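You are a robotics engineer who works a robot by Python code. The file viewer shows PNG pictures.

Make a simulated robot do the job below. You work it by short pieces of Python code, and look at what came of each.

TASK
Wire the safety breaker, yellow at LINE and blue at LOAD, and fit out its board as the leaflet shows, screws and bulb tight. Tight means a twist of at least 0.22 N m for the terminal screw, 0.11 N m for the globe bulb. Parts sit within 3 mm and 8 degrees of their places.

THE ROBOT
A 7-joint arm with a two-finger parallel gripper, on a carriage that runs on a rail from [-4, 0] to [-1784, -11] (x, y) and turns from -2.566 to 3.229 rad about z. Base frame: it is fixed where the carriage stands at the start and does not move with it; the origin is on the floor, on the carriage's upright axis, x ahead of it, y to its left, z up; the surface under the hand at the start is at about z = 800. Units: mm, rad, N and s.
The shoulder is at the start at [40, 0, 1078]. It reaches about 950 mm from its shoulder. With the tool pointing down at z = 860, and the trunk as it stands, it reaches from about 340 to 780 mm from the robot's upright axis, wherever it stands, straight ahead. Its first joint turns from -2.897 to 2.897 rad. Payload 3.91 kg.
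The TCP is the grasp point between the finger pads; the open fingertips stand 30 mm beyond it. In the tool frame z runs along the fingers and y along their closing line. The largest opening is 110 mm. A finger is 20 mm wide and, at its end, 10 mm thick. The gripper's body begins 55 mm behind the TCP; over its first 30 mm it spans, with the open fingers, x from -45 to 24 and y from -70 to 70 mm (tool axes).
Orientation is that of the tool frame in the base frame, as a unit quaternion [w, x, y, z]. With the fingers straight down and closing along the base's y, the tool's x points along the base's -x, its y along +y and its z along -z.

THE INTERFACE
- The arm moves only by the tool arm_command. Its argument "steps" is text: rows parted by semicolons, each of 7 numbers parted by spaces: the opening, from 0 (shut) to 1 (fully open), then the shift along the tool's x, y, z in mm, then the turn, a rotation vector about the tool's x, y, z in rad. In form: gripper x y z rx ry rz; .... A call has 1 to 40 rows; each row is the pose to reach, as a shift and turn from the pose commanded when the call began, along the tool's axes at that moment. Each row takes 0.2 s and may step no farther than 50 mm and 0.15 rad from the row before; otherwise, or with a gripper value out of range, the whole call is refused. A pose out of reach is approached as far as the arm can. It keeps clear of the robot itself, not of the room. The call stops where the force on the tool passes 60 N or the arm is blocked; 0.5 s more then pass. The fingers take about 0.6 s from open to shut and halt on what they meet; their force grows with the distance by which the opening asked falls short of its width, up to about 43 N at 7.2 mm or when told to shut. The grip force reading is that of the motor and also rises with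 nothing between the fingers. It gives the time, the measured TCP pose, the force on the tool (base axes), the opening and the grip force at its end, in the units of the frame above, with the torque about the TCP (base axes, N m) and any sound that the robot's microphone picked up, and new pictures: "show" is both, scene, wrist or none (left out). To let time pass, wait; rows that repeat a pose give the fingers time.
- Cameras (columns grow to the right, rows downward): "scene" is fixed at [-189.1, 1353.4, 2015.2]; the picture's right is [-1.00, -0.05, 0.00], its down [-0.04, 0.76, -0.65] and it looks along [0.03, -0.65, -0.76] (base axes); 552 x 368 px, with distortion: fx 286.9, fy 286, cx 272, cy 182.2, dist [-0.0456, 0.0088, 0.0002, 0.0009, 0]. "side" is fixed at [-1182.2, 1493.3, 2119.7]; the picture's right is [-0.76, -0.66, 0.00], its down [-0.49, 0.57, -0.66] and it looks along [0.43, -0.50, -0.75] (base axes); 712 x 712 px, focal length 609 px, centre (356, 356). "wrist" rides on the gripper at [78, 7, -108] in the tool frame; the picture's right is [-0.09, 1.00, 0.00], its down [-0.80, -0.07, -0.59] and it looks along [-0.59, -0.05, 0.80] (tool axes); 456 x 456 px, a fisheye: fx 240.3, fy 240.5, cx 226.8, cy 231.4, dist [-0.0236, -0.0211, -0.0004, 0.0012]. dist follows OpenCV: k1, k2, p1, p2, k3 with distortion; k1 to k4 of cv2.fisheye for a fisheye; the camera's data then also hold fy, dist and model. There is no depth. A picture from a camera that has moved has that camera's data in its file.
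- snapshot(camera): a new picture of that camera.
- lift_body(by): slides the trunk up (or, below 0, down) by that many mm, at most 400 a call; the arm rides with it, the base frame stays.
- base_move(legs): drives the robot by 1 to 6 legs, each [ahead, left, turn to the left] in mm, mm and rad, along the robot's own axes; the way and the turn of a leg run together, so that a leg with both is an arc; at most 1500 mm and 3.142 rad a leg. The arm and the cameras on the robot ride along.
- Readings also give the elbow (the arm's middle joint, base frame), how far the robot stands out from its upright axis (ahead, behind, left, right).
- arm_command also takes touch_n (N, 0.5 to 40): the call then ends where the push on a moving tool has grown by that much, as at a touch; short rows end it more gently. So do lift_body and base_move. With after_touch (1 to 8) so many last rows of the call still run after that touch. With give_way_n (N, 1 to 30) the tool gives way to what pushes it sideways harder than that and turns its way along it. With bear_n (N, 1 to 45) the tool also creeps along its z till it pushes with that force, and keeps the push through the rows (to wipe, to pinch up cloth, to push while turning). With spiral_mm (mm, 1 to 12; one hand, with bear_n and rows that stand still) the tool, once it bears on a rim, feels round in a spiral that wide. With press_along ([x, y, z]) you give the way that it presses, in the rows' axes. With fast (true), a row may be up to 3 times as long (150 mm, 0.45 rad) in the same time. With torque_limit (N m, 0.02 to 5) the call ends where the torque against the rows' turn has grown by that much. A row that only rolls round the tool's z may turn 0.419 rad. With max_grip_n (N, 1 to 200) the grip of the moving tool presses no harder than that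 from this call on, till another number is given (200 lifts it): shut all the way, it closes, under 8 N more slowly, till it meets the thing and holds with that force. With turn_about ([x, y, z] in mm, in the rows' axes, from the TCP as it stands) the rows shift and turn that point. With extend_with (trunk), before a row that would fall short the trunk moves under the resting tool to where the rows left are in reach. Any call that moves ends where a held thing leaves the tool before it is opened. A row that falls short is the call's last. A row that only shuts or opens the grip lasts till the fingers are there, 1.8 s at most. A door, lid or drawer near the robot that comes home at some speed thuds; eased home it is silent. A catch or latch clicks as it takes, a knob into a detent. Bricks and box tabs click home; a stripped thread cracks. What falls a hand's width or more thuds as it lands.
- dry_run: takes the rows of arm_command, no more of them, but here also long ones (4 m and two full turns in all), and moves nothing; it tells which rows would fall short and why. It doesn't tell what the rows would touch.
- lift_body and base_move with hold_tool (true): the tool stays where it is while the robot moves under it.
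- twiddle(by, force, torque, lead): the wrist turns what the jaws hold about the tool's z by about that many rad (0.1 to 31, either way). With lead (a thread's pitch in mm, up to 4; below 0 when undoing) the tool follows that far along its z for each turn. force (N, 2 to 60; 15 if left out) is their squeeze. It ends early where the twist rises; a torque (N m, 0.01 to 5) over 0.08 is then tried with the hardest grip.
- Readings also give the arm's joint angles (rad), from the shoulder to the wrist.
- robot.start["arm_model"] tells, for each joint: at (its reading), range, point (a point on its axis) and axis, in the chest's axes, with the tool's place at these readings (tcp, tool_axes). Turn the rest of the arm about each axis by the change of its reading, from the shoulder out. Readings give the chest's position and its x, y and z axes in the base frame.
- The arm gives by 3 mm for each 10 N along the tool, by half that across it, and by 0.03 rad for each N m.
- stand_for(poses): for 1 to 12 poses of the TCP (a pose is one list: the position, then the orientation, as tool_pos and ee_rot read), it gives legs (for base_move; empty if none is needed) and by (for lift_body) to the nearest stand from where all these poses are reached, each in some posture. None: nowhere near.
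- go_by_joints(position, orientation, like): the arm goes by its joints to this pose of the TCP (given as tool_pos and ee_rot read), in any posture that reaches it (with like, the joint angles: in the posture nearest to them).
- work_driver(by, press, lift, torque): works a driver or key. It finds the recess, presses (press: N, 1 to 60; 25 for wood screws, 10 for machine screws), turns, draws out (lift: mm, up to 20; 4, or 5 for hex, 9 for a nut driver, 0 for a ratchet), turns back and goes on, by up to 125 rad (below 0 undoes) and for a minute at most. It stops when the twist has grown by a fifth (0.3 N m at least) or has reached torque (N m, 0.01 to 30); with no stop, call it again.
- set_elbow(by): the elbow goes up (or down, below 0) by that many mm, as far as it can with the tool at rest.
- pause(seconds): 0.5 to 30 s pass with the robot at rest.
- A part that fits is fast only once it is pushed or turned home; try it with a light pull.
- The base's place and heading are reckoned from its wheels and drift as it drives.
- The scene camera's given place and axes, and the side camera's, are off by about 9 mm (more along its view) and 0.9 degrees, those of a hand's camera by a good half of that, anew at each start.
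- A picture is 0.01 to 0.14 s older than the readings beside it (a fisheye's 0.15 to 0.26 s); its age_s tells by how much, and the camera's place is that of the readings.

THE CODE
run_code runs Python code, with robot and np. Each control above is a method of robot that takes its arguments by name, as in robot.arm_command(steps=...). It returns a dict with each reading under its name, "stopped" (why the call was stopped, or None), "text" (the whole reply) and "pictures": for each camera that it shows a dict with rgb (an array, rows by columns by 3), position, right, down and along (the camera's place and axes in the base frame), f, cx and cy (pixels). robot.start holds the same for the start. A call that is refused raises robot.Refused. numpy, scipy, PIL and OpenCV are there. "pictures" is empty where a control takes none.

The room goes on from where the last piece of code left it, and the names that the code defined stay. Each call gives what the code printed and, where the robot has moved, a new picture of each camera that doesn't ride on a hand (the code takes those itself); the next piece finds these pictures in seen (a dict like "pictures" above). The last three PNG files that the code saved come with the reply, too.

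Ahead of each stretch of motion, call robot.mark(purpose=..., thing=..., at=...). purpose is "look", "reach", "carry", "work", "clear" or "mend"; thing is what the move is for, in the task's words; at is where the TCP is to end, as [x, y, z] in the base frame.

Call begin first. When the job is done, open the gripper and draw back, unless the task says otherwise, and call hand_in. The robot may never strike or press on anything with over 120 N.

Request:
begin()

```text
The code runs in /workdir/runs/start0.
clock: 0.0
tool_pos: [464.8, -28.9, 1146.8]
ee_rot: [-0.001, 0.001, 1.0, -0.001]
wrist_force: [-0.3, 0.5, -0.1]
torque: [0.01, 0.02, 0.0]
gripper_width: 109.9
finger_force: 0.2
joint angles: [-0.339, 0.119, -0.443, 1.848, 0.054, 1.189, -0.12]
elbow: [118.5, 9.8, 1452.5]
trunk travel left (down, up): [-523.0, 67.0]
robot x, y, heading: [-0.4, -4.2, -0.0]
stands out: [510.0, 1994.0, 285.0, 209.0]
chest position: [-0.0, -0.4, 1077.5]
chest axes: [[1.0, 0.0, 0.0], [0.0, 1.0, 0.0], [0.0, 0.0, 1.0]]
at 0 s; pictures: scene, side
```

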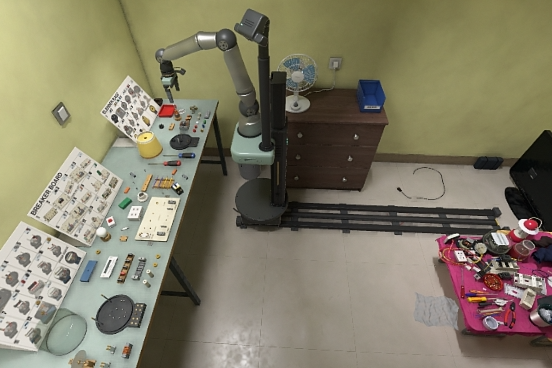

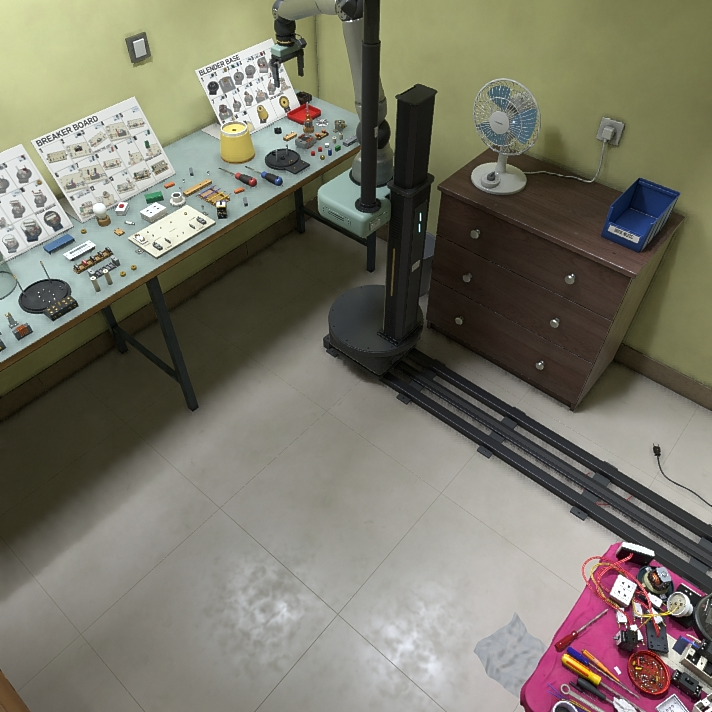

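```python
from PIL import Image
import cv2
print(robot.start.keys())
for k,v in robot.start.items():
    if k not in('pictures',): print(k, v)
for k,p in robot.start['pictures'].items():
    print(k,{a:(b.shape if a=='rgb' else b) for a,b in p.items()})
def up(img,box,s,name):
    x0,y0,x1,y1=box
    Image.fromarray(img[y0:y1,x0:x1]).resize((int((x1-x0)*s),int((y1-y0)*s)),Image.LANCZOS).save(name)
up(robot.start['pictures']['side']['rgb'],(20,80,260,300),4.5,'a.png')
up(robot.start['pictures']['scene']['rgb'],(10,130,210,300),5,'b.png')
w=robot.snapshot(camera='wrist')
print(w.keys())
Image.fromarray(w['pictures']['wrist']['rgb']).resize((912,912),Image.LANCZOS).save('c.png')
```

```text
dict_keys(['stopped', 'text', 'clock', 'tool_pos', 'ee_rot', 'wrist_force', 'torque', 'gripper_width', 'finger_force', 'joint angles', 'elbow', 'trunk travel left (down, up)', 'robot x, y, heading', 'stands out', 'chest position', 'chest axes', 'pictures', 'arm_model'])
stopped None
text clock: 0.0
tool_pos: [464.8, -28.9, 1146.8]
ee_rot: [-0.001, 0.001, 1.0, -0.001]
wrist_force: [-0.3, 0.5, -0.1]
torque: [0.01, 0.02, 0.0]
gripper_width: 109.9
finger_force: 0.2
joint angles: [-0.339, 0.119, -0.443, 1.848, 0.054, 1.189, -0.12]
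elbow: [118.5, 9.8, 1452.5]
trunk travel left (down, up): [-523.0, 67.0]
robot x, y, heading: [-0.4, -4.2, -0.0]
stands out: [510.0, 1994.0, 285.0, 209.0]
chest position: [-0.0, -0.4, 1077.5]
chest axes: [[1.0, 0.0, 0.0], [0.0, 1.0, 0.0], [0.0, 0.0, 1.0]]
clock 0.0
tool_pos [464.8, -28.9, 1146.8]
ee_rot [-0.001, 0.001, 1.0, -0.001]
wrist_force [-0.3, 0.5, -0.1]
torque [0.01, 0.02, 0.0]
gripper_width 109.9
finger_force 0.2
joint angles [-0.339, 0.119, -0.443, 1.848, 0.054, 1.189, -0.12]
elbow [118.5, 9.8, 1452.5]
trunk travel left (down, up) [-523.0, 67.0]
robot x, y, heading [-0.4, -4.2, -0.0]
stands out [510.0, 1994.0, 285.0, 209.0]
chest position [-0.0, -0.4, 1077.5]
chest axes [[1.0, 0.0, 0.0], [0.0, 1.0, 0.0], [0.0, 0.0, 1.0]]
arm_model {'at': [-0.33894, 0.11851, -0.44331, 1.84883, 0.05428, 1.1877, -0.12078], 'range': [[-2.86234, 2.86234], [-1.46608, 2.05949], [-2.56563, 2.56563], [0.03491, 2.56563], [-2.86234, 2.86234], [-2.00713, 2.00713], [-3.00197, 3.00197]], 'point': [[40.0, 0.0, -160.0], [40.0, 0.0, 0.0], [52.7, 4.5, 113.2], [119.7, 10.9, 373.3], [240.0, -1.8, 365.1], [465.2, -29.5, 273.2], [465.1, -29.5, 203.2]], 'axis': [[0.0, 0.0, -1.0], [-0.3324, 0.9431, 0.0], [0.1115, 0.0393, 0.993], [0.1015, 0.9935, -0.0507], [0.92, -0.1131, -0.3753], [0.1218, 0.9925, -0.0005], [-0.0016, -0.0003, -1.0]], 'slides': [False, False, False, False, False, False, False], 'tcp': [464.9, -29.6, 68.2], 'tool_axes': [[-1.0, 0.0014, 0.0016], [0.0014, 1.0, -0.0003], [-0.0016, -0.0003, -1.0]]}
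scene {'position': array([-189.1, 1353.4, 2015.2]), 'right': array([-0.9988, -0.0496,  0.    ]), 'down': array([-0.0376,  0.7568, -0.6525]), 'along': array([ 0.0324, -0.6517, -0.7578]), 'f': 286.9, 'cx': 272.0, 'cy': 182.2, 'fy': 286.0, 'dist': array([-0.0456,  0.0088,  0.0002,  0.0009,  0.    ]), 'model': 'radial', 'age_s': 0.024, 'rgb': (368, 552, 3)}
wrist {'position': array([ 388.2,  -22.9, 1255.3]), 'right': array([ 9.090e-02,  9.959e-01, -6.000e-04]), 'down': array([ 0.8025, -0.0729,  0.5923]), 'along': array([ 0.5898, -0.0544, -0.8058]), 'f': 240.3, 'cx': 226.8, 'cy': 231.4, 'fy': 240.5, 'dist': array([-0.0236, -0.0211, -0.0004,  0.0012]), 'model': 'fisheye', 'age_s': 0.247, 'rgb': (456, 456, 3)}
side {'position': array([-1182.2,  1493.3,  2119.7]), 'right': array([-0.7554, -0.6553,  0.    ]), 'down': array([-0.4929,  0.5682, -0.659 ]), 'along': array([ 0.4318, -0.4978, -0.7522]), 'f': 608.9, 'cx': 356.0, 'cy': 356.0, 'age_s': 0.042, 'rgb': (712, 712, 3)}
dict_keys(['stopped', 'text', 'taken', 'pictures'])
at 0 s; pictures: a.png, b.png, c.png
```

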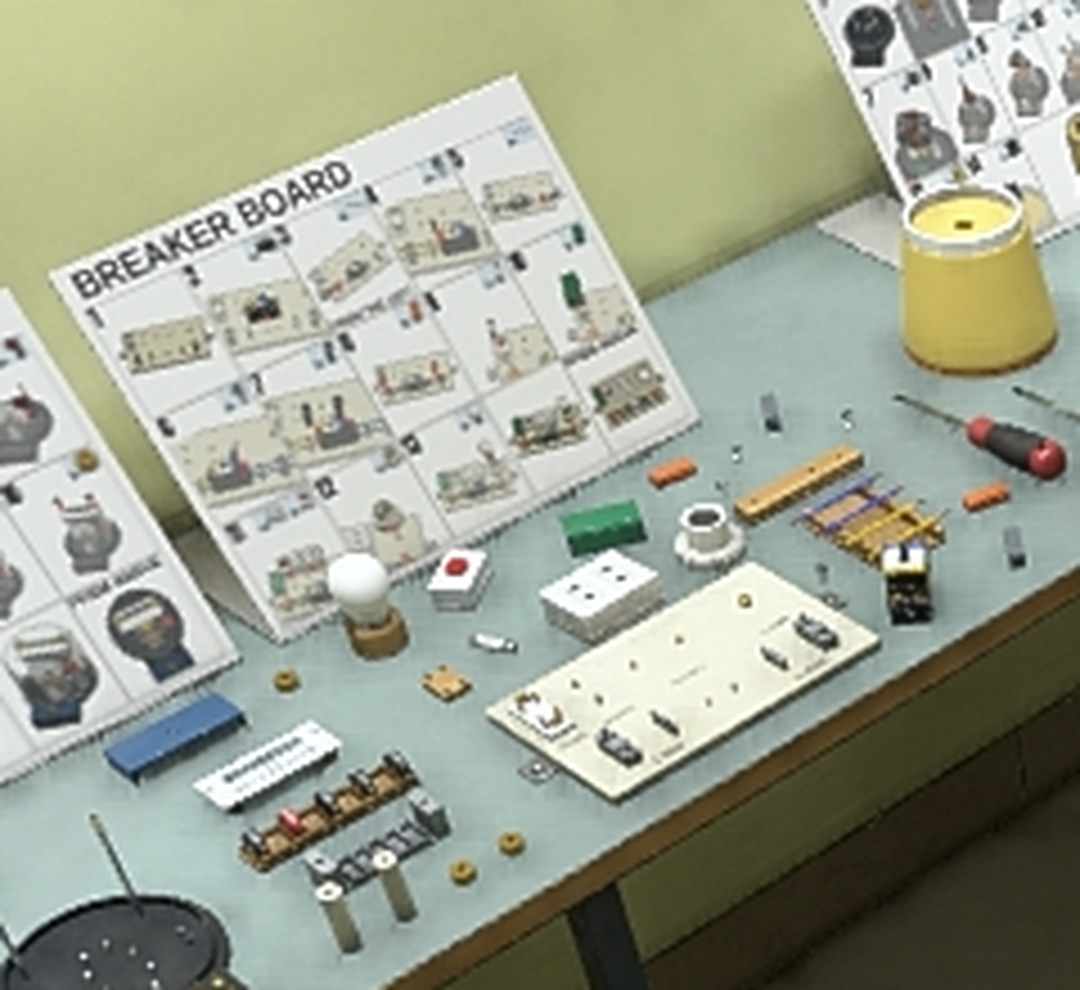

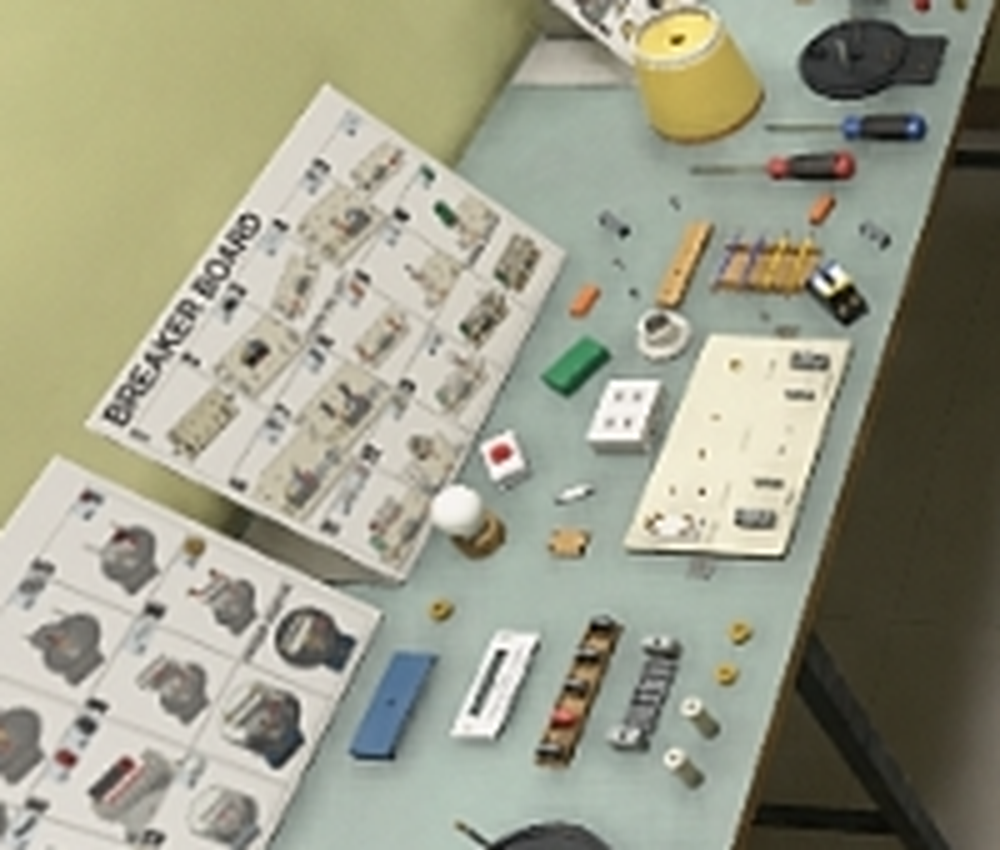

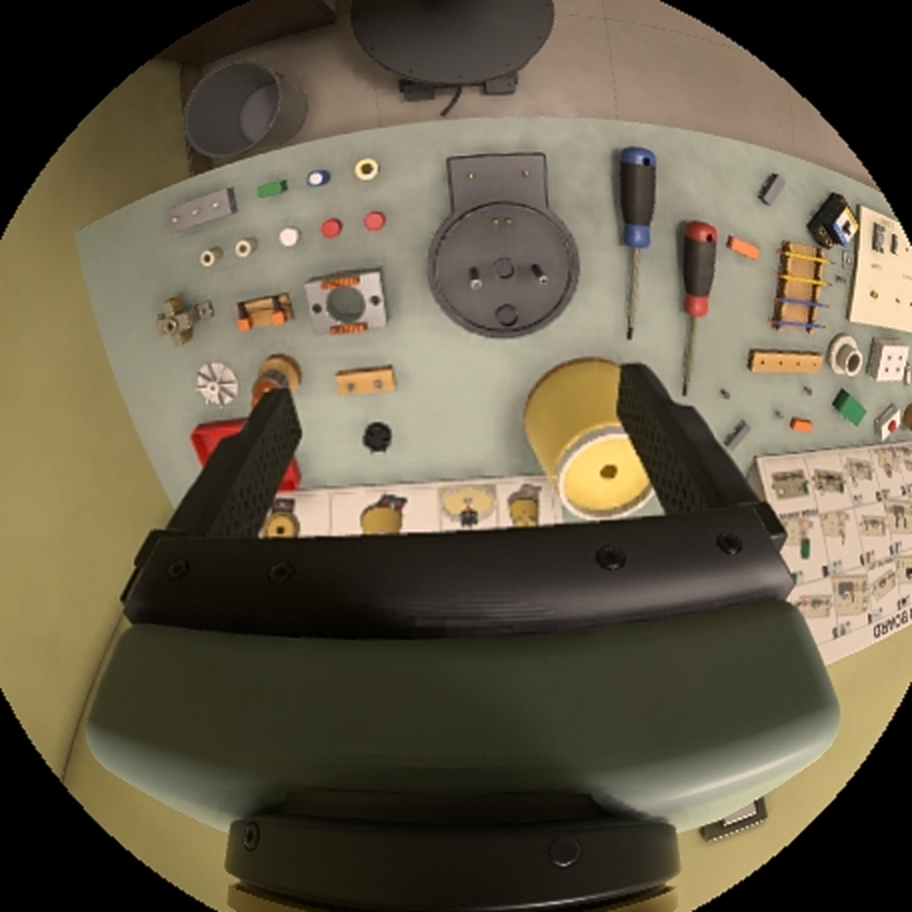

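```python
from scipy.spatial.transform import Rotation as Rot
from scipy.optimize import least_squares
import json, pickle, time
np.set_printoptions(precision=2,suppress=True,linewidth=160)
def ray(p,u,v):
    fx=p['f'];fy=p.get('fy',fx);K=np.array([[fx,0,p['cx']],[0,fy,p['cy']],[0,0,1.]])
    pt=np.array([[[u,v]]],float)
    m=p.get('model')
    if m=='fisheye':
        xd=(u-p['cx'])/fx; yd=(v-p['cy'])/fy; td=np.hypot(xd,yd); k=p['dist']; t=td
        for i in range(20):
            f=t*(1+k[0]*t**2+k[1]*t**4+k[2]*t**6+k[3]*t**8)-td
            df=1+3*k[0]*t**2+5*k[1]*t**4+7*k[2]*t**6+9*k[3]*t**8
            t-=f/df
        s=np.sin(t)/max(td,1e-9)
        d=np.array([xd*s,yd*s,np.cos(t)])
    elif m=='radial':
        x,y=cv2.undistortPoints(pt,K,np.array(p['dist'],float))[0,0]; d=np.array([x,y,1])
    else:
        d=np.array([(u-p['cx'])/fx,(v-p['cy'])/fy,1])
    d=d[0]*np.array(p['right'])+d[1]*np.array(p['down'])+d[2]*np.array(p['along'])
    return np.array(p['position'],float),d/np.linalg.norm(d)
def onz(p,u,v,z):
    o,d=ray(p,u,v); return o+d*(z-o[2])/d[2]
def proj(p,X):
    X=np.asarray(X,float); D=X-np.array(p['position'])
    x=D@np.array(p['right']);y=D@np.array(p['down']);z=D@np.array(p['along'])
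    fx=p['f'];fy=p.get('fy',fx);m=p.get('model')
    if m=='fisheye':
        r=np.hypot(x,y);t=np.arctan2(r,z);k=p['dist']
        td=t*(1+k[0]*t**2+k[1]*t**4+k[2]*t**6+k[3]*t**8); s=td/np.maximum(r,1e-9)
        return np.stack([p['cx']+fx*x*s,p['cy']+fy*y*s],-1)
    x=x/z;y=y/z
    if m=='radial':
        k=p['dist'];r2=x*x+y*y;c=1+k[0]*r2+k[1]*r2**2+k[4]*r2**3
        x,y=x*c+2*k[2]*x*y+k[3]*(r2+2*x*x),y*c+k[2]*(r2+2*y*y)+2*k[3]*x*y
    return np.stack([p['cx']+fx*x,p['cy']+fy*y],-1)
def tri(obs):
    A=np.zeros((3,3));b=np.zeros(3)
    for p,u,v in obs:
        o,d=ray(p,u,v);M=np.eye(3)-np.outer(d,d);A+=M;b+=M@o
    X=np.linalg.solve(A,b)
    return X,[np.round(proj(p,X)-[u,v],1).tolist() for p,u,v in obs]
S=robot.start['pictures']['side'];C=robot.start['pictures']['scene'];W0=w['pictures']['wrist']
def sa(x,y):return (S,20+(x+.5)/4.5-.5,80+(y+.5)/4.5-.5)
def sb(x,y):return (C,10+(x+.5)/5-.5,130+(y+.5)/5-.5)
for n,a,b in [('leaf TL',(50,273),(85,425)),('leaf TR',(516,73),(327,83)),('leaf BR',(702,424),(567,255)),('leaf BL',(281,641),(403,581)),
 ('board far left',(487,713),(626,545)),('board far right',(751,562),(709,336)),('board near right',(880,638),(851,341)),('board near left',(617,795),(783,551)),
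 ('bulb',(358,582),(458,511)),('breaker',(905,560),(830,280)),('red handle',(1048,458),(845,165)),('red tip',(896,398),(692,170)),('yellow top',(963,222),(678,40))]:
    print(n,*tri([sa(*a),sb(*b)]))
```

```text
leaf TL [ 798.64  799.75 1106.97] [[2.0, -2.4], [-0.7, 2.6]]
leaf TR [ 798.83  404.06 1109.14] [[0.9, -2.1], [0.0, 1.7]]
leaf BR [672.45 390.48 844.84] [[1.5, -2.6], [-0.2, 2.1]]
leaf BL [675.4  788.64 842.87] [[2.7, -2.8], [-0.8, 2.9]]
board far left [479.51 738.98 844.01] [[2.4, -2.8], [-0.6, 2.7]]
board far right [477.26 493.83 848.85] [[1.5, -2.4], [-0.2, 1.9]]
board near right [330.31 487.81 843.  ] [[1.5, -2.3], [-0.2, 1.9]]
board near left [332.75 732.65 839.5 ] [[2.2, -2.6], [-0.4, 2.4]]
bulb [616.29 741.35 897.67] [[2.2, -2.5], [-0.6, 2.5]]
breaker [360.52 430.75 870.94] [[1.5, -2.5], [-0.2, 1.9]]
red handle [394.48 251.95 860.17] [[1.1, -2.3], [-0.1, 1.6]]
red tip [572.44 262.44 850.94] [[1.4, -2.8], [-0.1, 2.0]]
yellow top [591.36 152.64 954.98] [[0.8, -1.9], [0.0, 1.4]]
at 0 s; pictures: none, as the robot has not moved
```

```python
def wc(x,y):return (W0,(x+.5)/2-.5,(y+.5)/2-.5)
for n,a,b,c in [('board far right',(751,562),(709,336),(850,320)),('board near right',(880,638),(851,341),(858,205)),
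 ('red tip',(896,398),(692,170),(685,393)),('yellow top',(963,222),(678,40),(609,471)),('leaf BR',(702,424),(567,255),(757,458))]:
    print(n,*tri([sa(*a),sb(*b),wc(*c)]))
    print('   ',onz(*sa(*a),810),onz(*sb(*b),810),onz(*wc(*c),810))
for P in [(400,500,830),(450,600,830),(500,700,830),(620,720,860)]:
    try:
        r=robot.stand_for(poses=[list(P)+[0,0,1,0]]); print(P,r['text'])
    except Exception as e: print(P,e)
up(W0['rgb'],(320,70,456,340),5,'a.png')
```

```text
board far right [520.5  462.68 810.  ] [[3.0, -1.7], [-3.9, 1.4], [-0.3, -5.3]]
    [520.44 476.33 810.  ] [502.6  452.28 810.  ] [534.98 467.96 810.  ]
board near right [365.42 460.32 806.58] [[2.7, -1.3], [-3.7, 1.6], [-0.7, -5.0]]
    [362.81 474.39 810.  ] [347.23 451.01 810.  ] [378.25 460.02 810.  ]
red tip [624.81 216.71 807.01] [[3.4, -2.3], [-3.7, 1.4], [0.4, -6.3]]
    [617.82 239.32 810.  ] [604.57 207.49 810.  ] [639.38 216.75 810.  ]
yellow top [645.81  98.52 912.63] [[3.5, -1.6], [-3.4, 0.6], [1.7, -6.6]]
    [802.37  -1.3  810.  ] [702.91 -24.67 810.  ] [742.58 132.57 810.  ]
leaf BR [726.41 351.58 804.26] [[3.1, -2.6], [-3.9, 1.2], [0.2, -6.0]]
    [712.71 375.65 810.  ] [703.33 346.61 810.  ] [742.1  352.39 810.  ]
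(400, 500, 830) legs: []
by: 0.0
(450, 600, 830) legs: None
by: None
(500, 700, 830) legs: None
by: None
(620, 720, 860) legs: None
by: None
at 0 s; pictures: scene, side, a.png
```

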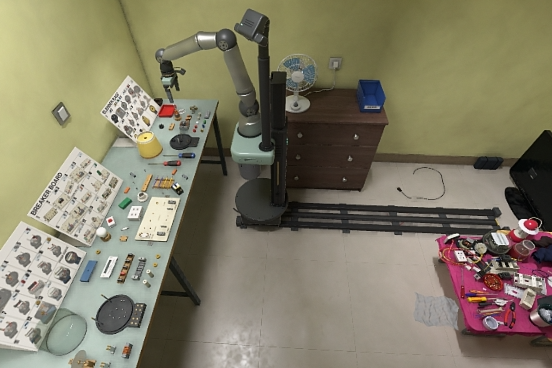

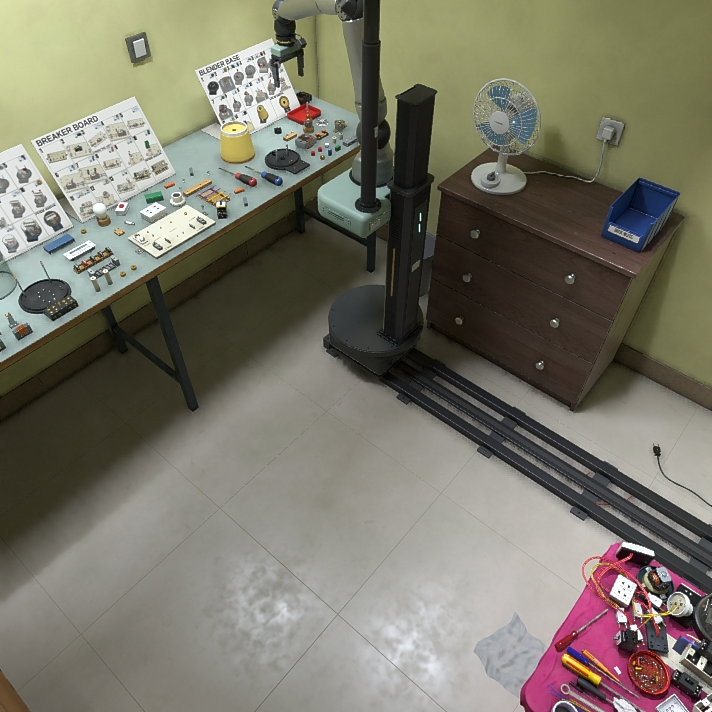

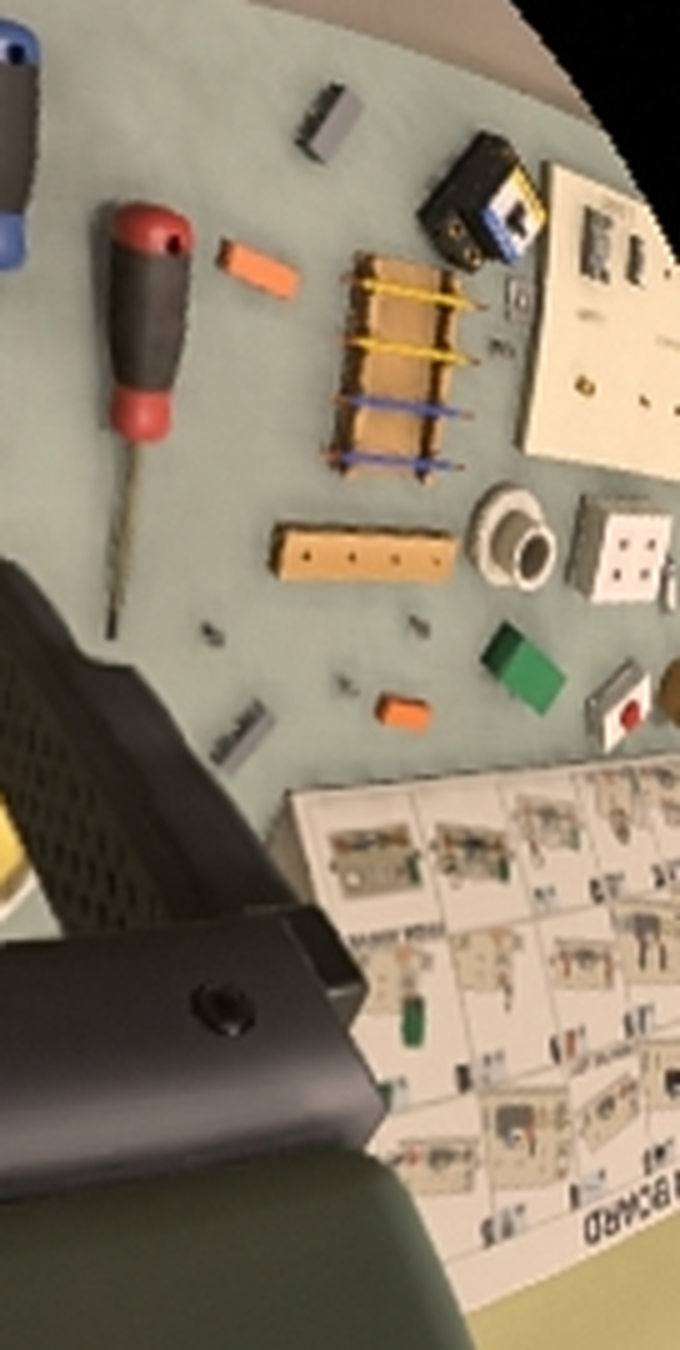

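```python
AM=robot.start['arm_model']
Q0=np.array(AM['at']);PT=np.array(AM['point']);AX=np.array(AM['axis']);AX/=np.linalg.norm(AX,axis=1)[:,None]
RNG=np.array(AM['range']);TCP0=np.array(AM['tcp']);R00=np.array(AM['tool_axes']).T
U,_,Vt=np.linalg.svd(R00);R00=U@Vt
def fk_chest(q,allp=False):
    R=np.eye(3);t=np.zeros(3);pts=[]
    for i in range(7):
        pts.append(R@PT[i]+t)
        Ri=Rot.from_rotvec(AX[i]*(q[i]-Q0[i])).as_matrix()
        t=R@(PT[i]-Ri@PT[i])+t;R=R@Ri
    if allp:return R@TCP0+t,R@R00,np.array(pts)
    return R@TCP0+t,R@R00
print(fk_chest(np.zeros(7),True))
best=0
for q4 in np.arange(0.035,1.0,0.05):
    q=np.zeros(7);q[3]=q4;p,R,pts=fk_chest(q,True);print(round(q4,2),round(np.linalg.norm(pts[5]-pts[1]),1),end='; ')
print()
def quat(R):
    x,y,z,w_=Rot.from_matrix(R).as_quat();return [w_,x,y,z]
def q2R(q):return Rot.from_quat([q[1],q[2],q[3],q[0]]).as_matrix()
def Rz(a):return Rot.from_rotvec([0,0,a]).as_matrix()
def Ry(a):return Rot.from_rotvec([0,a,0]).as_matrix()
def Rx(a):return Rot.from_rotvec([a,0,0]).as_matrix()
RD=np.diag([-1.,1,-1])
for az in (0.9,):
  for lean in (0,15,30,45,60,75,90):
    ok=None
    for r_ in range(660,1020,20):
        R=Rz(az)@Ry(-np.radians(lean))@RD
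        P=[r_*np.cos(az),r_*np.sin(az),850]
        r=robot.stand_for(poses=[P+quat(R)])
        if r['legs'] is not None: ok=(r_,r['legs'],r['by'])
    print(lean,ok)
```

```text
(array([ 39.94,  -0.04, 944.99]), array([[ 1.,  0., -0.],
       [-0.,  1.,  0.],
       [ 0., -0.,  1.]]), array([[  40.  ,    0.  , -160.  ],
       [  40.  ,    0.  ,    0.  ],
       [  40.  ,    0.02,  114.  ],
       [  77.77,   -0.02,  380.  ],
       [  39.93,   -0.  ,  495.19],
       [  39.97,   -0.01,  739.99],
       [  39.96,    0.01,  809.99]]))
0.04 741.2; 0.08 742.5; 0.14 743.4; 0.19 743.8; 0.24 743.7; 0.29 743.2; 0.34 742.2; 0.38 740.8; 0.44 738.9; 0.48 736.5; 0.54 733.7; 0.59 730.4; 0.64 726.6; 0.68 722.4; 0.74 717.8; 0.78 712.7; 0.84 707.1; 0.89 701.1; 0.94 694.7; 0.99 687.8; 
0 (740, [[0.0, 0.0, 0.524]], 0.0)
15 (780, [], 0.0)
30 (840, [[0.0, 0.0, 0.524]], 0.0)
45 (880, [[0.0, 0.0, 0.262]], -100.0)
60 (920, [[0.0, 0.0, 0.524]], -100.0)
75 (940, [[0.0, 0.0, 0.524]], -200.0)
90 (940, [[0.0, 0.0, 0.262]], -200.0)
at 0 s; pictures: scene, side
```

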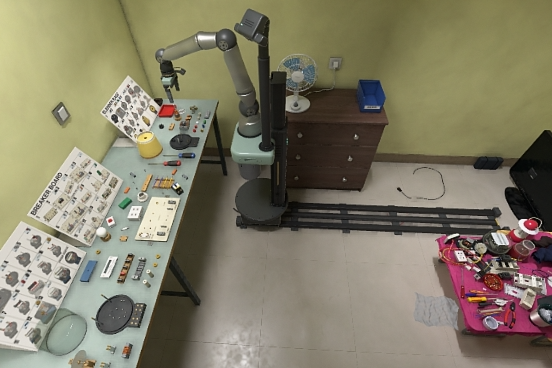

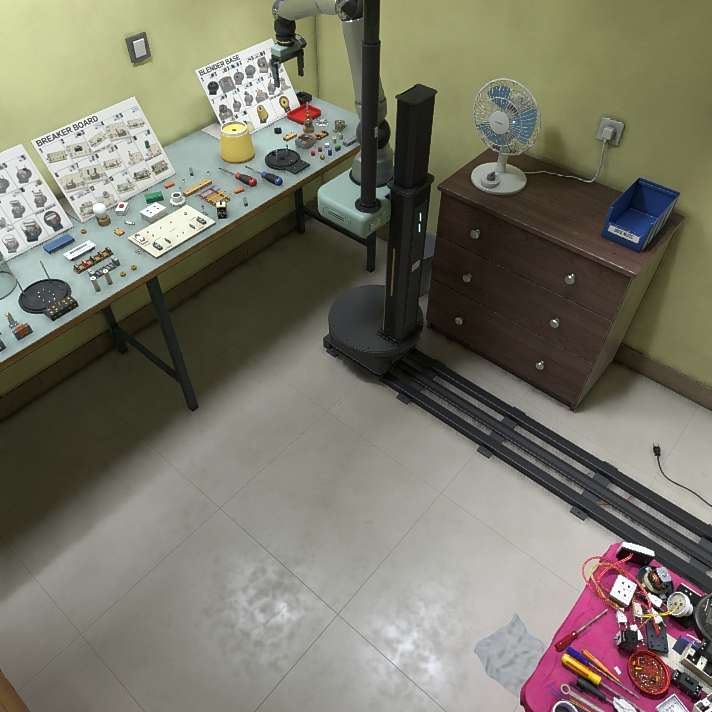

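```python
for uv,z in [((428,326),0),((574,410),0),((437,187),0),((357,312),200),((388,340),200),((421,328),200)]:
    print(uv,onz(S,*uv,z))
print(tri([(S,437,187),(C,283,121)]))
print(tri([(S,636,276),(C,388,123)]))
print(tri([(S,416,93),(C,279,74)]))
up(S['rgb'],(260,0,560,420),3,'a.png')
up(C['rgb'],(150,0,400,240),4,'b.png')
```

```text
(428, 326) [-102.04 -283.44    0.  ]
(574, 410) [-874.6  -290.08    0.  ]
(437, 187) [  560.77 -1271.96     0.  ]
(357, 312) [ 87.95  22.19 200.  ]
(388, 340) [-124.1    63.96  200.  ]
(421, 328) [-188.1   -85.98  200.  ]
(array([-185.39,  -91.91,  912.65]), [[0.8, -1.8], [-0.0, 1.1]])
(array([-889.52, -225.39,  821.69]), [[1.4, -2.5], [-0.1, 1.4]])
(array([-158.33,   38.35, 1290.66]), [[1.2, -4.0], [0.0, 2.4]])
at 0 s; pictures: a.png, b.png
```

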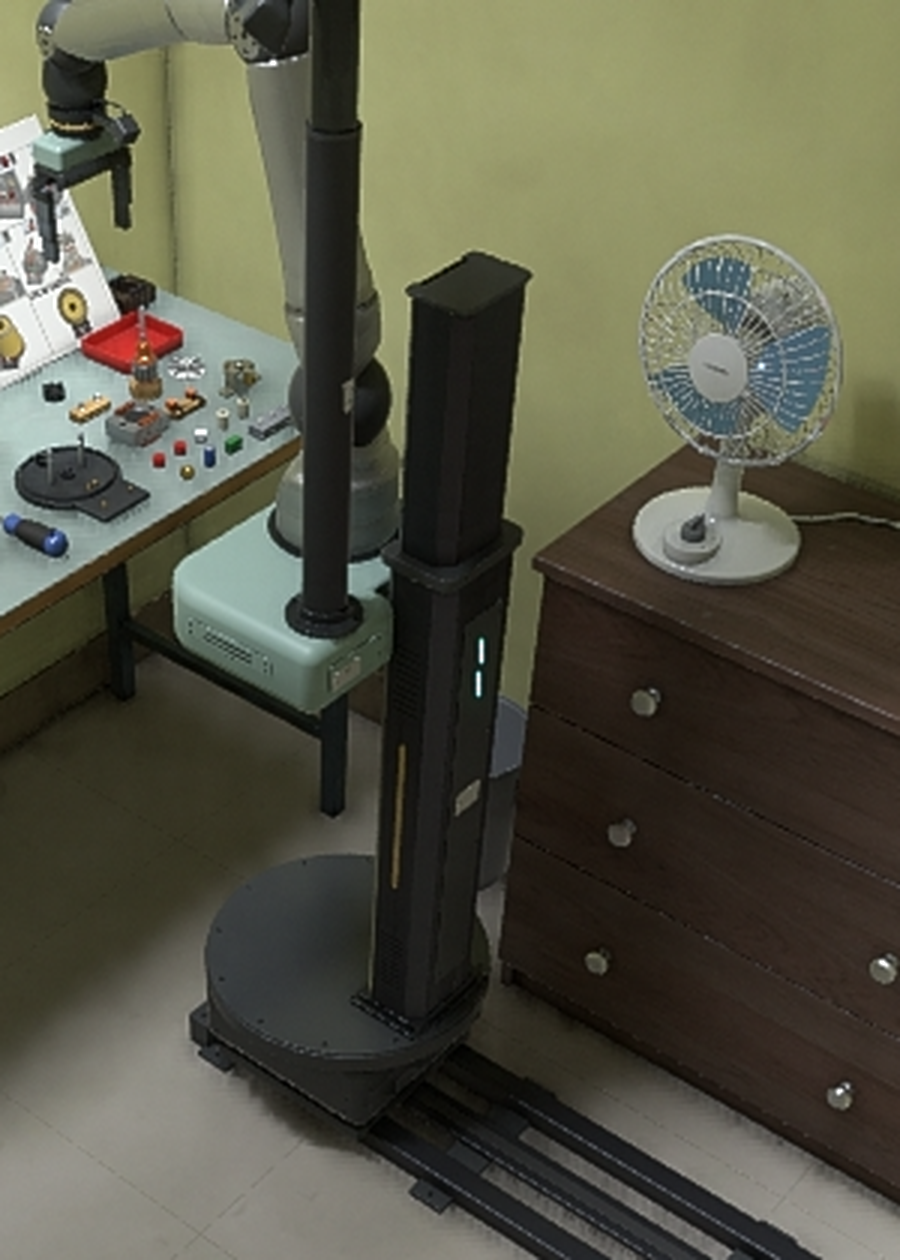

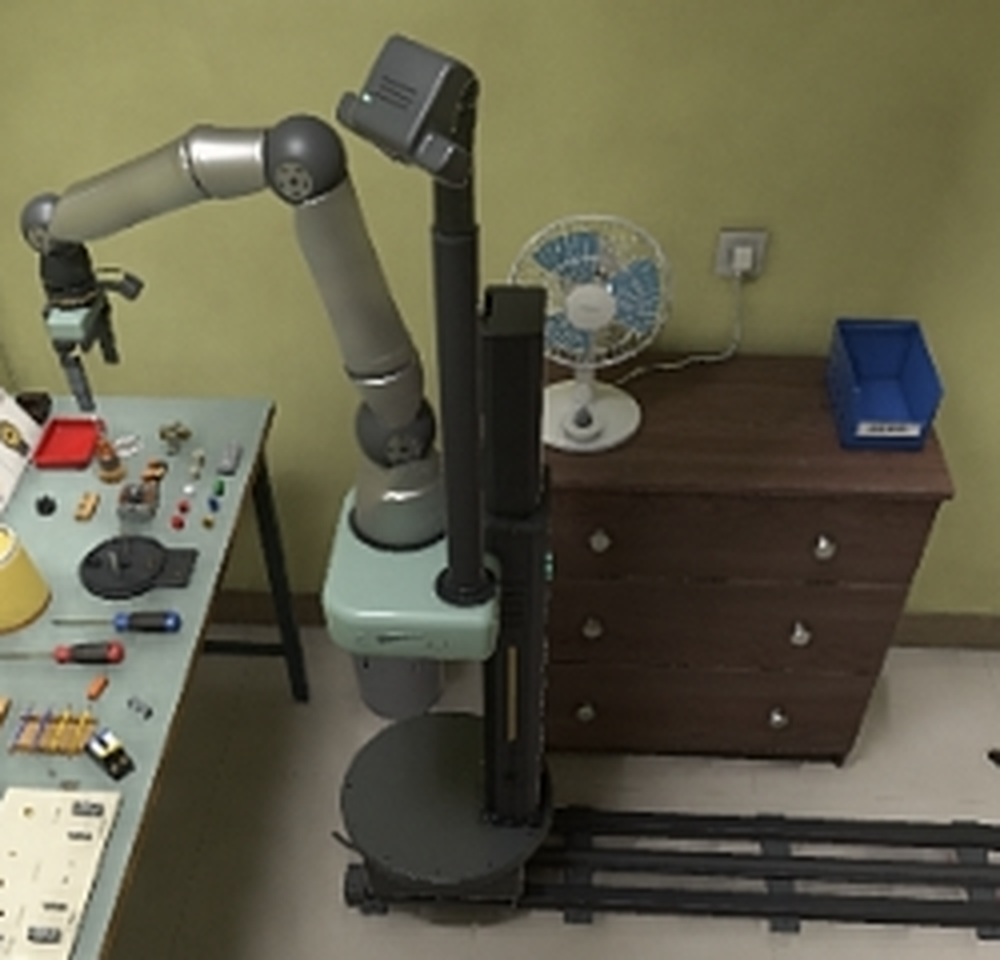

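```python
PICS={}
ST={'r':robot.start}
def pose():
    r=ST['r'];return np.array(r['tool_pos'],float),q2R(r['ee_rot'])
def brief(r):
    ST['r']=r
    print('t',r['clock'],'pos',r['tool_pos'],'q',r['ee_rot'],'F',r['wrist_force'],'T',r['torque'],'w',r['gripper_width'],'gf',r['finger_force'],'J',r['joint angles'],'STOP' if r['stopped'] else '',r['stopped'] or '')
    known=('clock','tool_pos','ee_rot','wrist_force','torque','gripper_width','finger_force','joint angles','elbow','trunk travel','robot x','stands out','chest')
    for l in r['text'].split('\n'):
        if l.strip() and not l.startswith(known):print('  >',l)
def snap(name,save=None,s=2,rot=True):
    p=robot.snapshot(camera='wrist')['pictures']['wrist'];p=dict(p);p['tcp']=pose();PICS[name]=p
    if save:
        im=Image.fromarray(p['rgb']).resize((456*s,456*s),Image.LANCZOS);im.save(save)
    return p
robot.mark(purpose='look',thing='breaker board leaflet',at=[329,330,1147])
r=robot.base_move(legs=[[0,0,0.85]]);brief(r);print(r['text'])
p=snap('o1','a.png')
```

```text
t 2.6 pos [332.6, 326.5, 1146.0] q [-0.001, -0.406, 0.914, -0.001] F [-0.6, -1.0, 0.5] T [-0.01, -0.01, 0.0] w 109.9 gf 0.1 J [-0.339, 0.119, -0.443, 1.848, 0.054, 1.187, -0.12]  
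clock: 2.6
tool_pos: [332.6, 326.5, 1146.0]
ee_rot: [-0.001, -0.406, 0.914, -0.001]
wrist_force: [-0.6, -1.0, 0.5]
torque: [-0.01, -0.01, 0.0]
gripper_width: 109.9
finger_force: 0.1
joint angles: [-0.339, 0.119, -0.443, 1.848, 0.054, 1.187, -0.12]
elbow: [71.0, 95.9, 1448.5]
trunk travel left (down, up): [-523.0, 67.0]
robot x, y, heading: [3.6, 1.1, 0.837]
stands out: [510.0, 1428.0, 1554.0, 232.0]
chest position: [-0.0, -0.4, 1077.5]
chest axes: [[0.6677, 0.7444, 0.0], [-0.7444, 0.6677, 0.0], [0.0, 0.0, 1.0]]
at 3 s; pictures: scene, side, a.png
```

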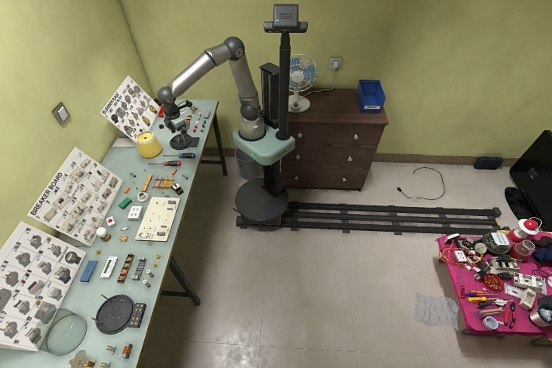

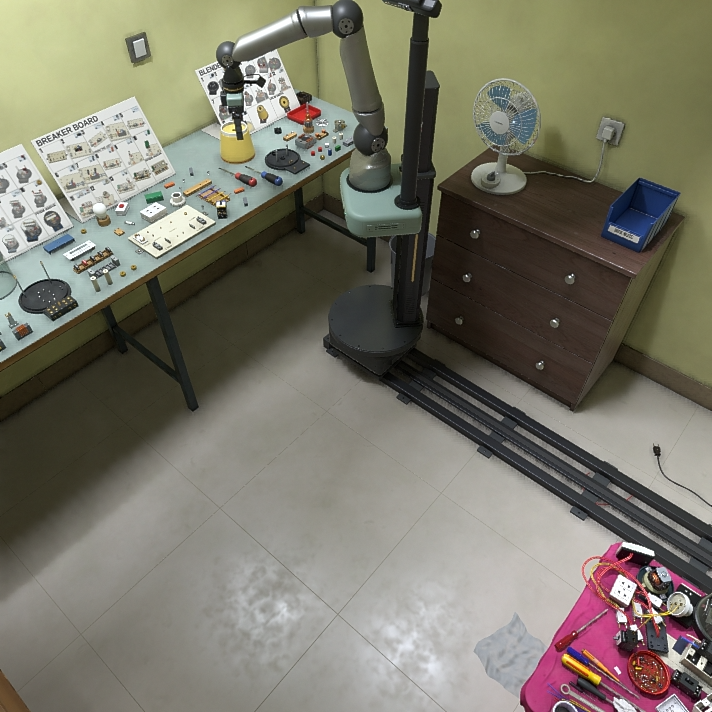

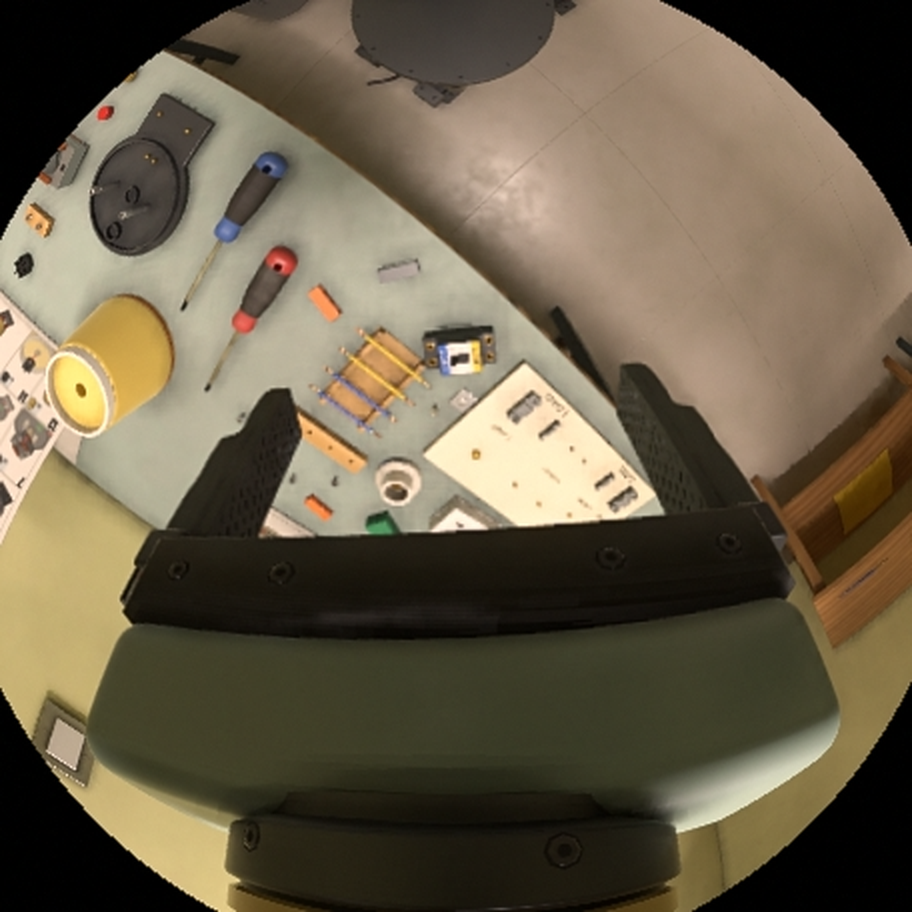

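```python
from scipy.spatial.transform import Slerp
def TR(yaw=0,lean=0,az=None,roll=0):
    """tool down, turned by yaw (deg) about z; then leaned by lean (deg) so that the fingers point toward azimuth az"""
    az=yaw if az is None else az
    a=np.radians(az);L=Rz(a)@Ry(-np.radians(lean))@Rz(-a)
    return L@Rz(np.radians(yaw))@RD@Rz(np.radians(roll))
GR={'g':1.0}
def mkrows(wps,step=40.,ang=0.13,base=None,ease=True):
    P0,R0=base if base is not None else pose()
    rows=[];p,R,g=P0,R0,GR['g']
    for wi,wp in enumerate(wps):
        p1=np.array(wp[0],float);R1=wp[1] if wp[1] is not None else R;g1=wp[2] if len(wp)>2 and wp[2] is not None else g
        st=wp[3] if len(wp)>3 else step
        rv=Rot.from_matrix(R.T@R1).as_rotvec()
        n=max(1,int(np.ceil(max(np.linalg.norm(p1-p)/st,np.linalg.norm(rv)/ang)-1e-6)))
        for i in range(1,n+1):
            s=i/n;pi=p+(p1-p)*s;Ri=R@Rot.from_rotvec(rv*s).as_matrix()
            rows.append([g+(g1-g)*s,*(R0.T@(pi-P0)),*Rot.from_matrix(R0.T@Ri).as_rotvec()])
        p,R,g=p1,R1,g1
    return rows,g
def fmt(rows):return '; '.join(' '.join('%.4f'%v for v in r) for r in rows)
def dry(wps,**k):
    rows,g=mkrows(wps,**k);r=robot.dry_run(steps=fmt(rows));print(len(rows),'rows:',r['text']);return r
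def go(wps,step=40.,ang=0.13,base=None,quiet=False,**k):
    rows,g=mkrows(wps,step,ang,base)
    assert len(rows)<=40,len(rows)
    r=robot.arm_command(steps=fmt(rows),**k);GR['g']=g
    if quiet: ST['r']=r
    else: brief(r)
    return r
CAMP=np.array([78,7,-108.])
def camat(cam,R):return np.array(cam,float)-R@CAMP
LF=dict(TL=np.array([852,761,1067.]),TR=np.array([852,365,1069.]),BR=np.array([726,352,804.]),BL=np.array([729,750,803.]))
nL=np.cross(LF['TR']-LF['BR'],LF['BL']-LF['BR']);nL/=np.linalg.norm(nL);print(nL)
def dleaf(X):return (np.array(X)-LF['BR'])@nL
R1=TR(12,50);P1=camat([520,510,1010],R1);print(P1,dleaf(P1),dleaf([520,510,1010]))
dry([(P1,R1)])
def predict(P,R,pts):
    p0=PICS['o1'];Pt,Rt=p0['tcp']
    q=dict(p0);q['position']=P+R@Rt.T@(np.array(p0['position'])-Pt)
    for k in('right','down','along'):q[k]=R@Rt.T@np.array(p0[k])
    return proj(q,np.array(pts))
print(predict(P1,R1,list(LF.values())))
```

```text
[-0.9   0.01  0.43]
[ 651.42  530.78 1000.33] 153.0117949718099 275.7018387819695
11 rows: every row is in reach
[[346.07 271.09]
 [ 96.83 293.82]
 [ 63.86  83.43]
 [359.37  90.15]]
at 3 s; pictures: scene, side
```

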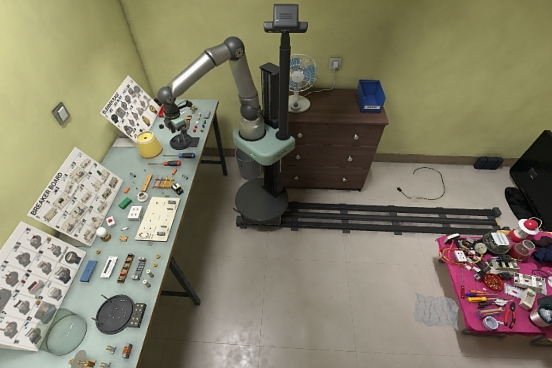

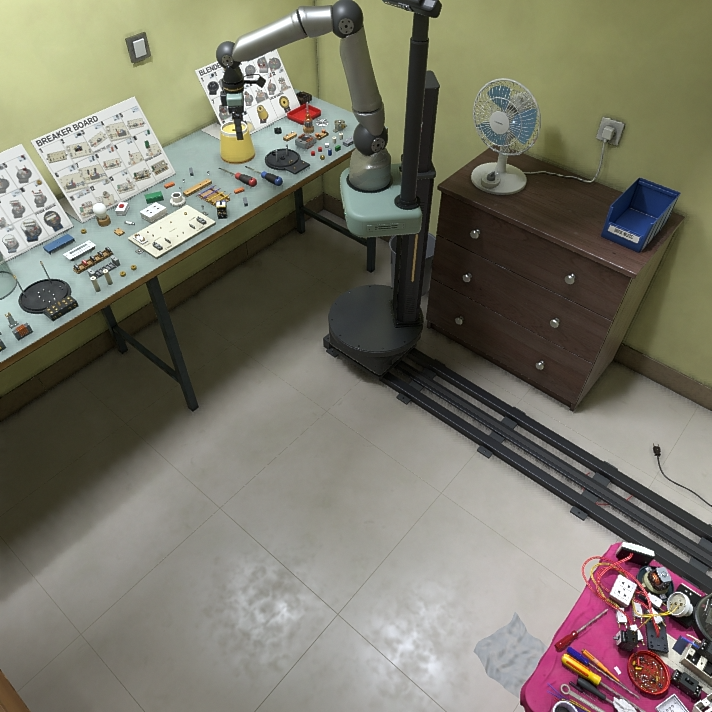

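```python
R1=TR(12,56);P1=camat([535,520,1005],R1);print(P1,dleaf(P1))
Rm=TR(30,20);Pm=np.array([520,500,1020.])
robot.mark(purpose='look',thing='breaker board leaflet',at=P1.tolist())
go([(Pm,Rm)]);snap('o2','a.png')
go([(P1,R1)]);snap('l1','b.png')
def snapavg(name,n=6):
    ps=[robot.snapshot(camera='wrist')['pictures']['wrist'] for i in range(n)]
    p=dict(ps[-1]);p['rgb']=np.mean([q['rgb'].astype(np.float32) for q in ps],0).round().astype(np.uint8);p['tcp']=pose();PICS[name]=p;return p
def rect(p,O,ex,ey,w,h,res,interp=cv2.INTER_CUBIC):
    xs=np.arange(0,w,res);ys=np.arange(0,h,res);X,Y=np.meshgrid(xs,ys)
    P=np.array(O)+X[...,None]*np.array(ex)+Y[...,None]*np.array(ey)
    uv=proj(p,P).astype(np.float32)
    return cv2.remap(p['rgb'],uv[...,0],uv[...,1],interp)
lex=LF['TR']-LF['TL'];lex/=np.linalg.norm(lex);ley=LF['BL']-LF['TL'];ley-=lex*(ley@lex);ley/=np.linalg.norm(ley)
p=snapavg('l1')
Image.fromarray(rect(p,LF['TL']-20*lex-10*ley,lex,ley,440,320,0.3)).save('c.png')
```

```text
[ 666.7   540.84 1009.27] 143.1293542163001
t 4.8 pos [518.8, 500.4, 1019.8] q [0.169, -0.256, 0.951, 0.045] F [-0.1, 0.4, 0.8] T [0.0, -0.01, 0.0] w 109.9 gf 0.1 J [-0.208, 0.742, -0.421, 1.34, 0.276, 0.773, 0.086]  
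  > joints allow a turn about the tool's z of: [3.316, -3.84]
t 6.6 pos [667.3, 542.4, 1008.1] q [0.467, -0.092, 0.878, 0.047] F [0.4, 0.8, 0.5] T [0.03, -0.01, -0.01] w 109.9 gf 0.0 J [-0.335, 1.134, -0.853, 1.077, 0.272, 0.314, 0.62]  
  > joints allow a turn about the tool's z of: [2.967, -4.538]
at 7 s; pictures: scene, side, a.png, b.png, c.png
```

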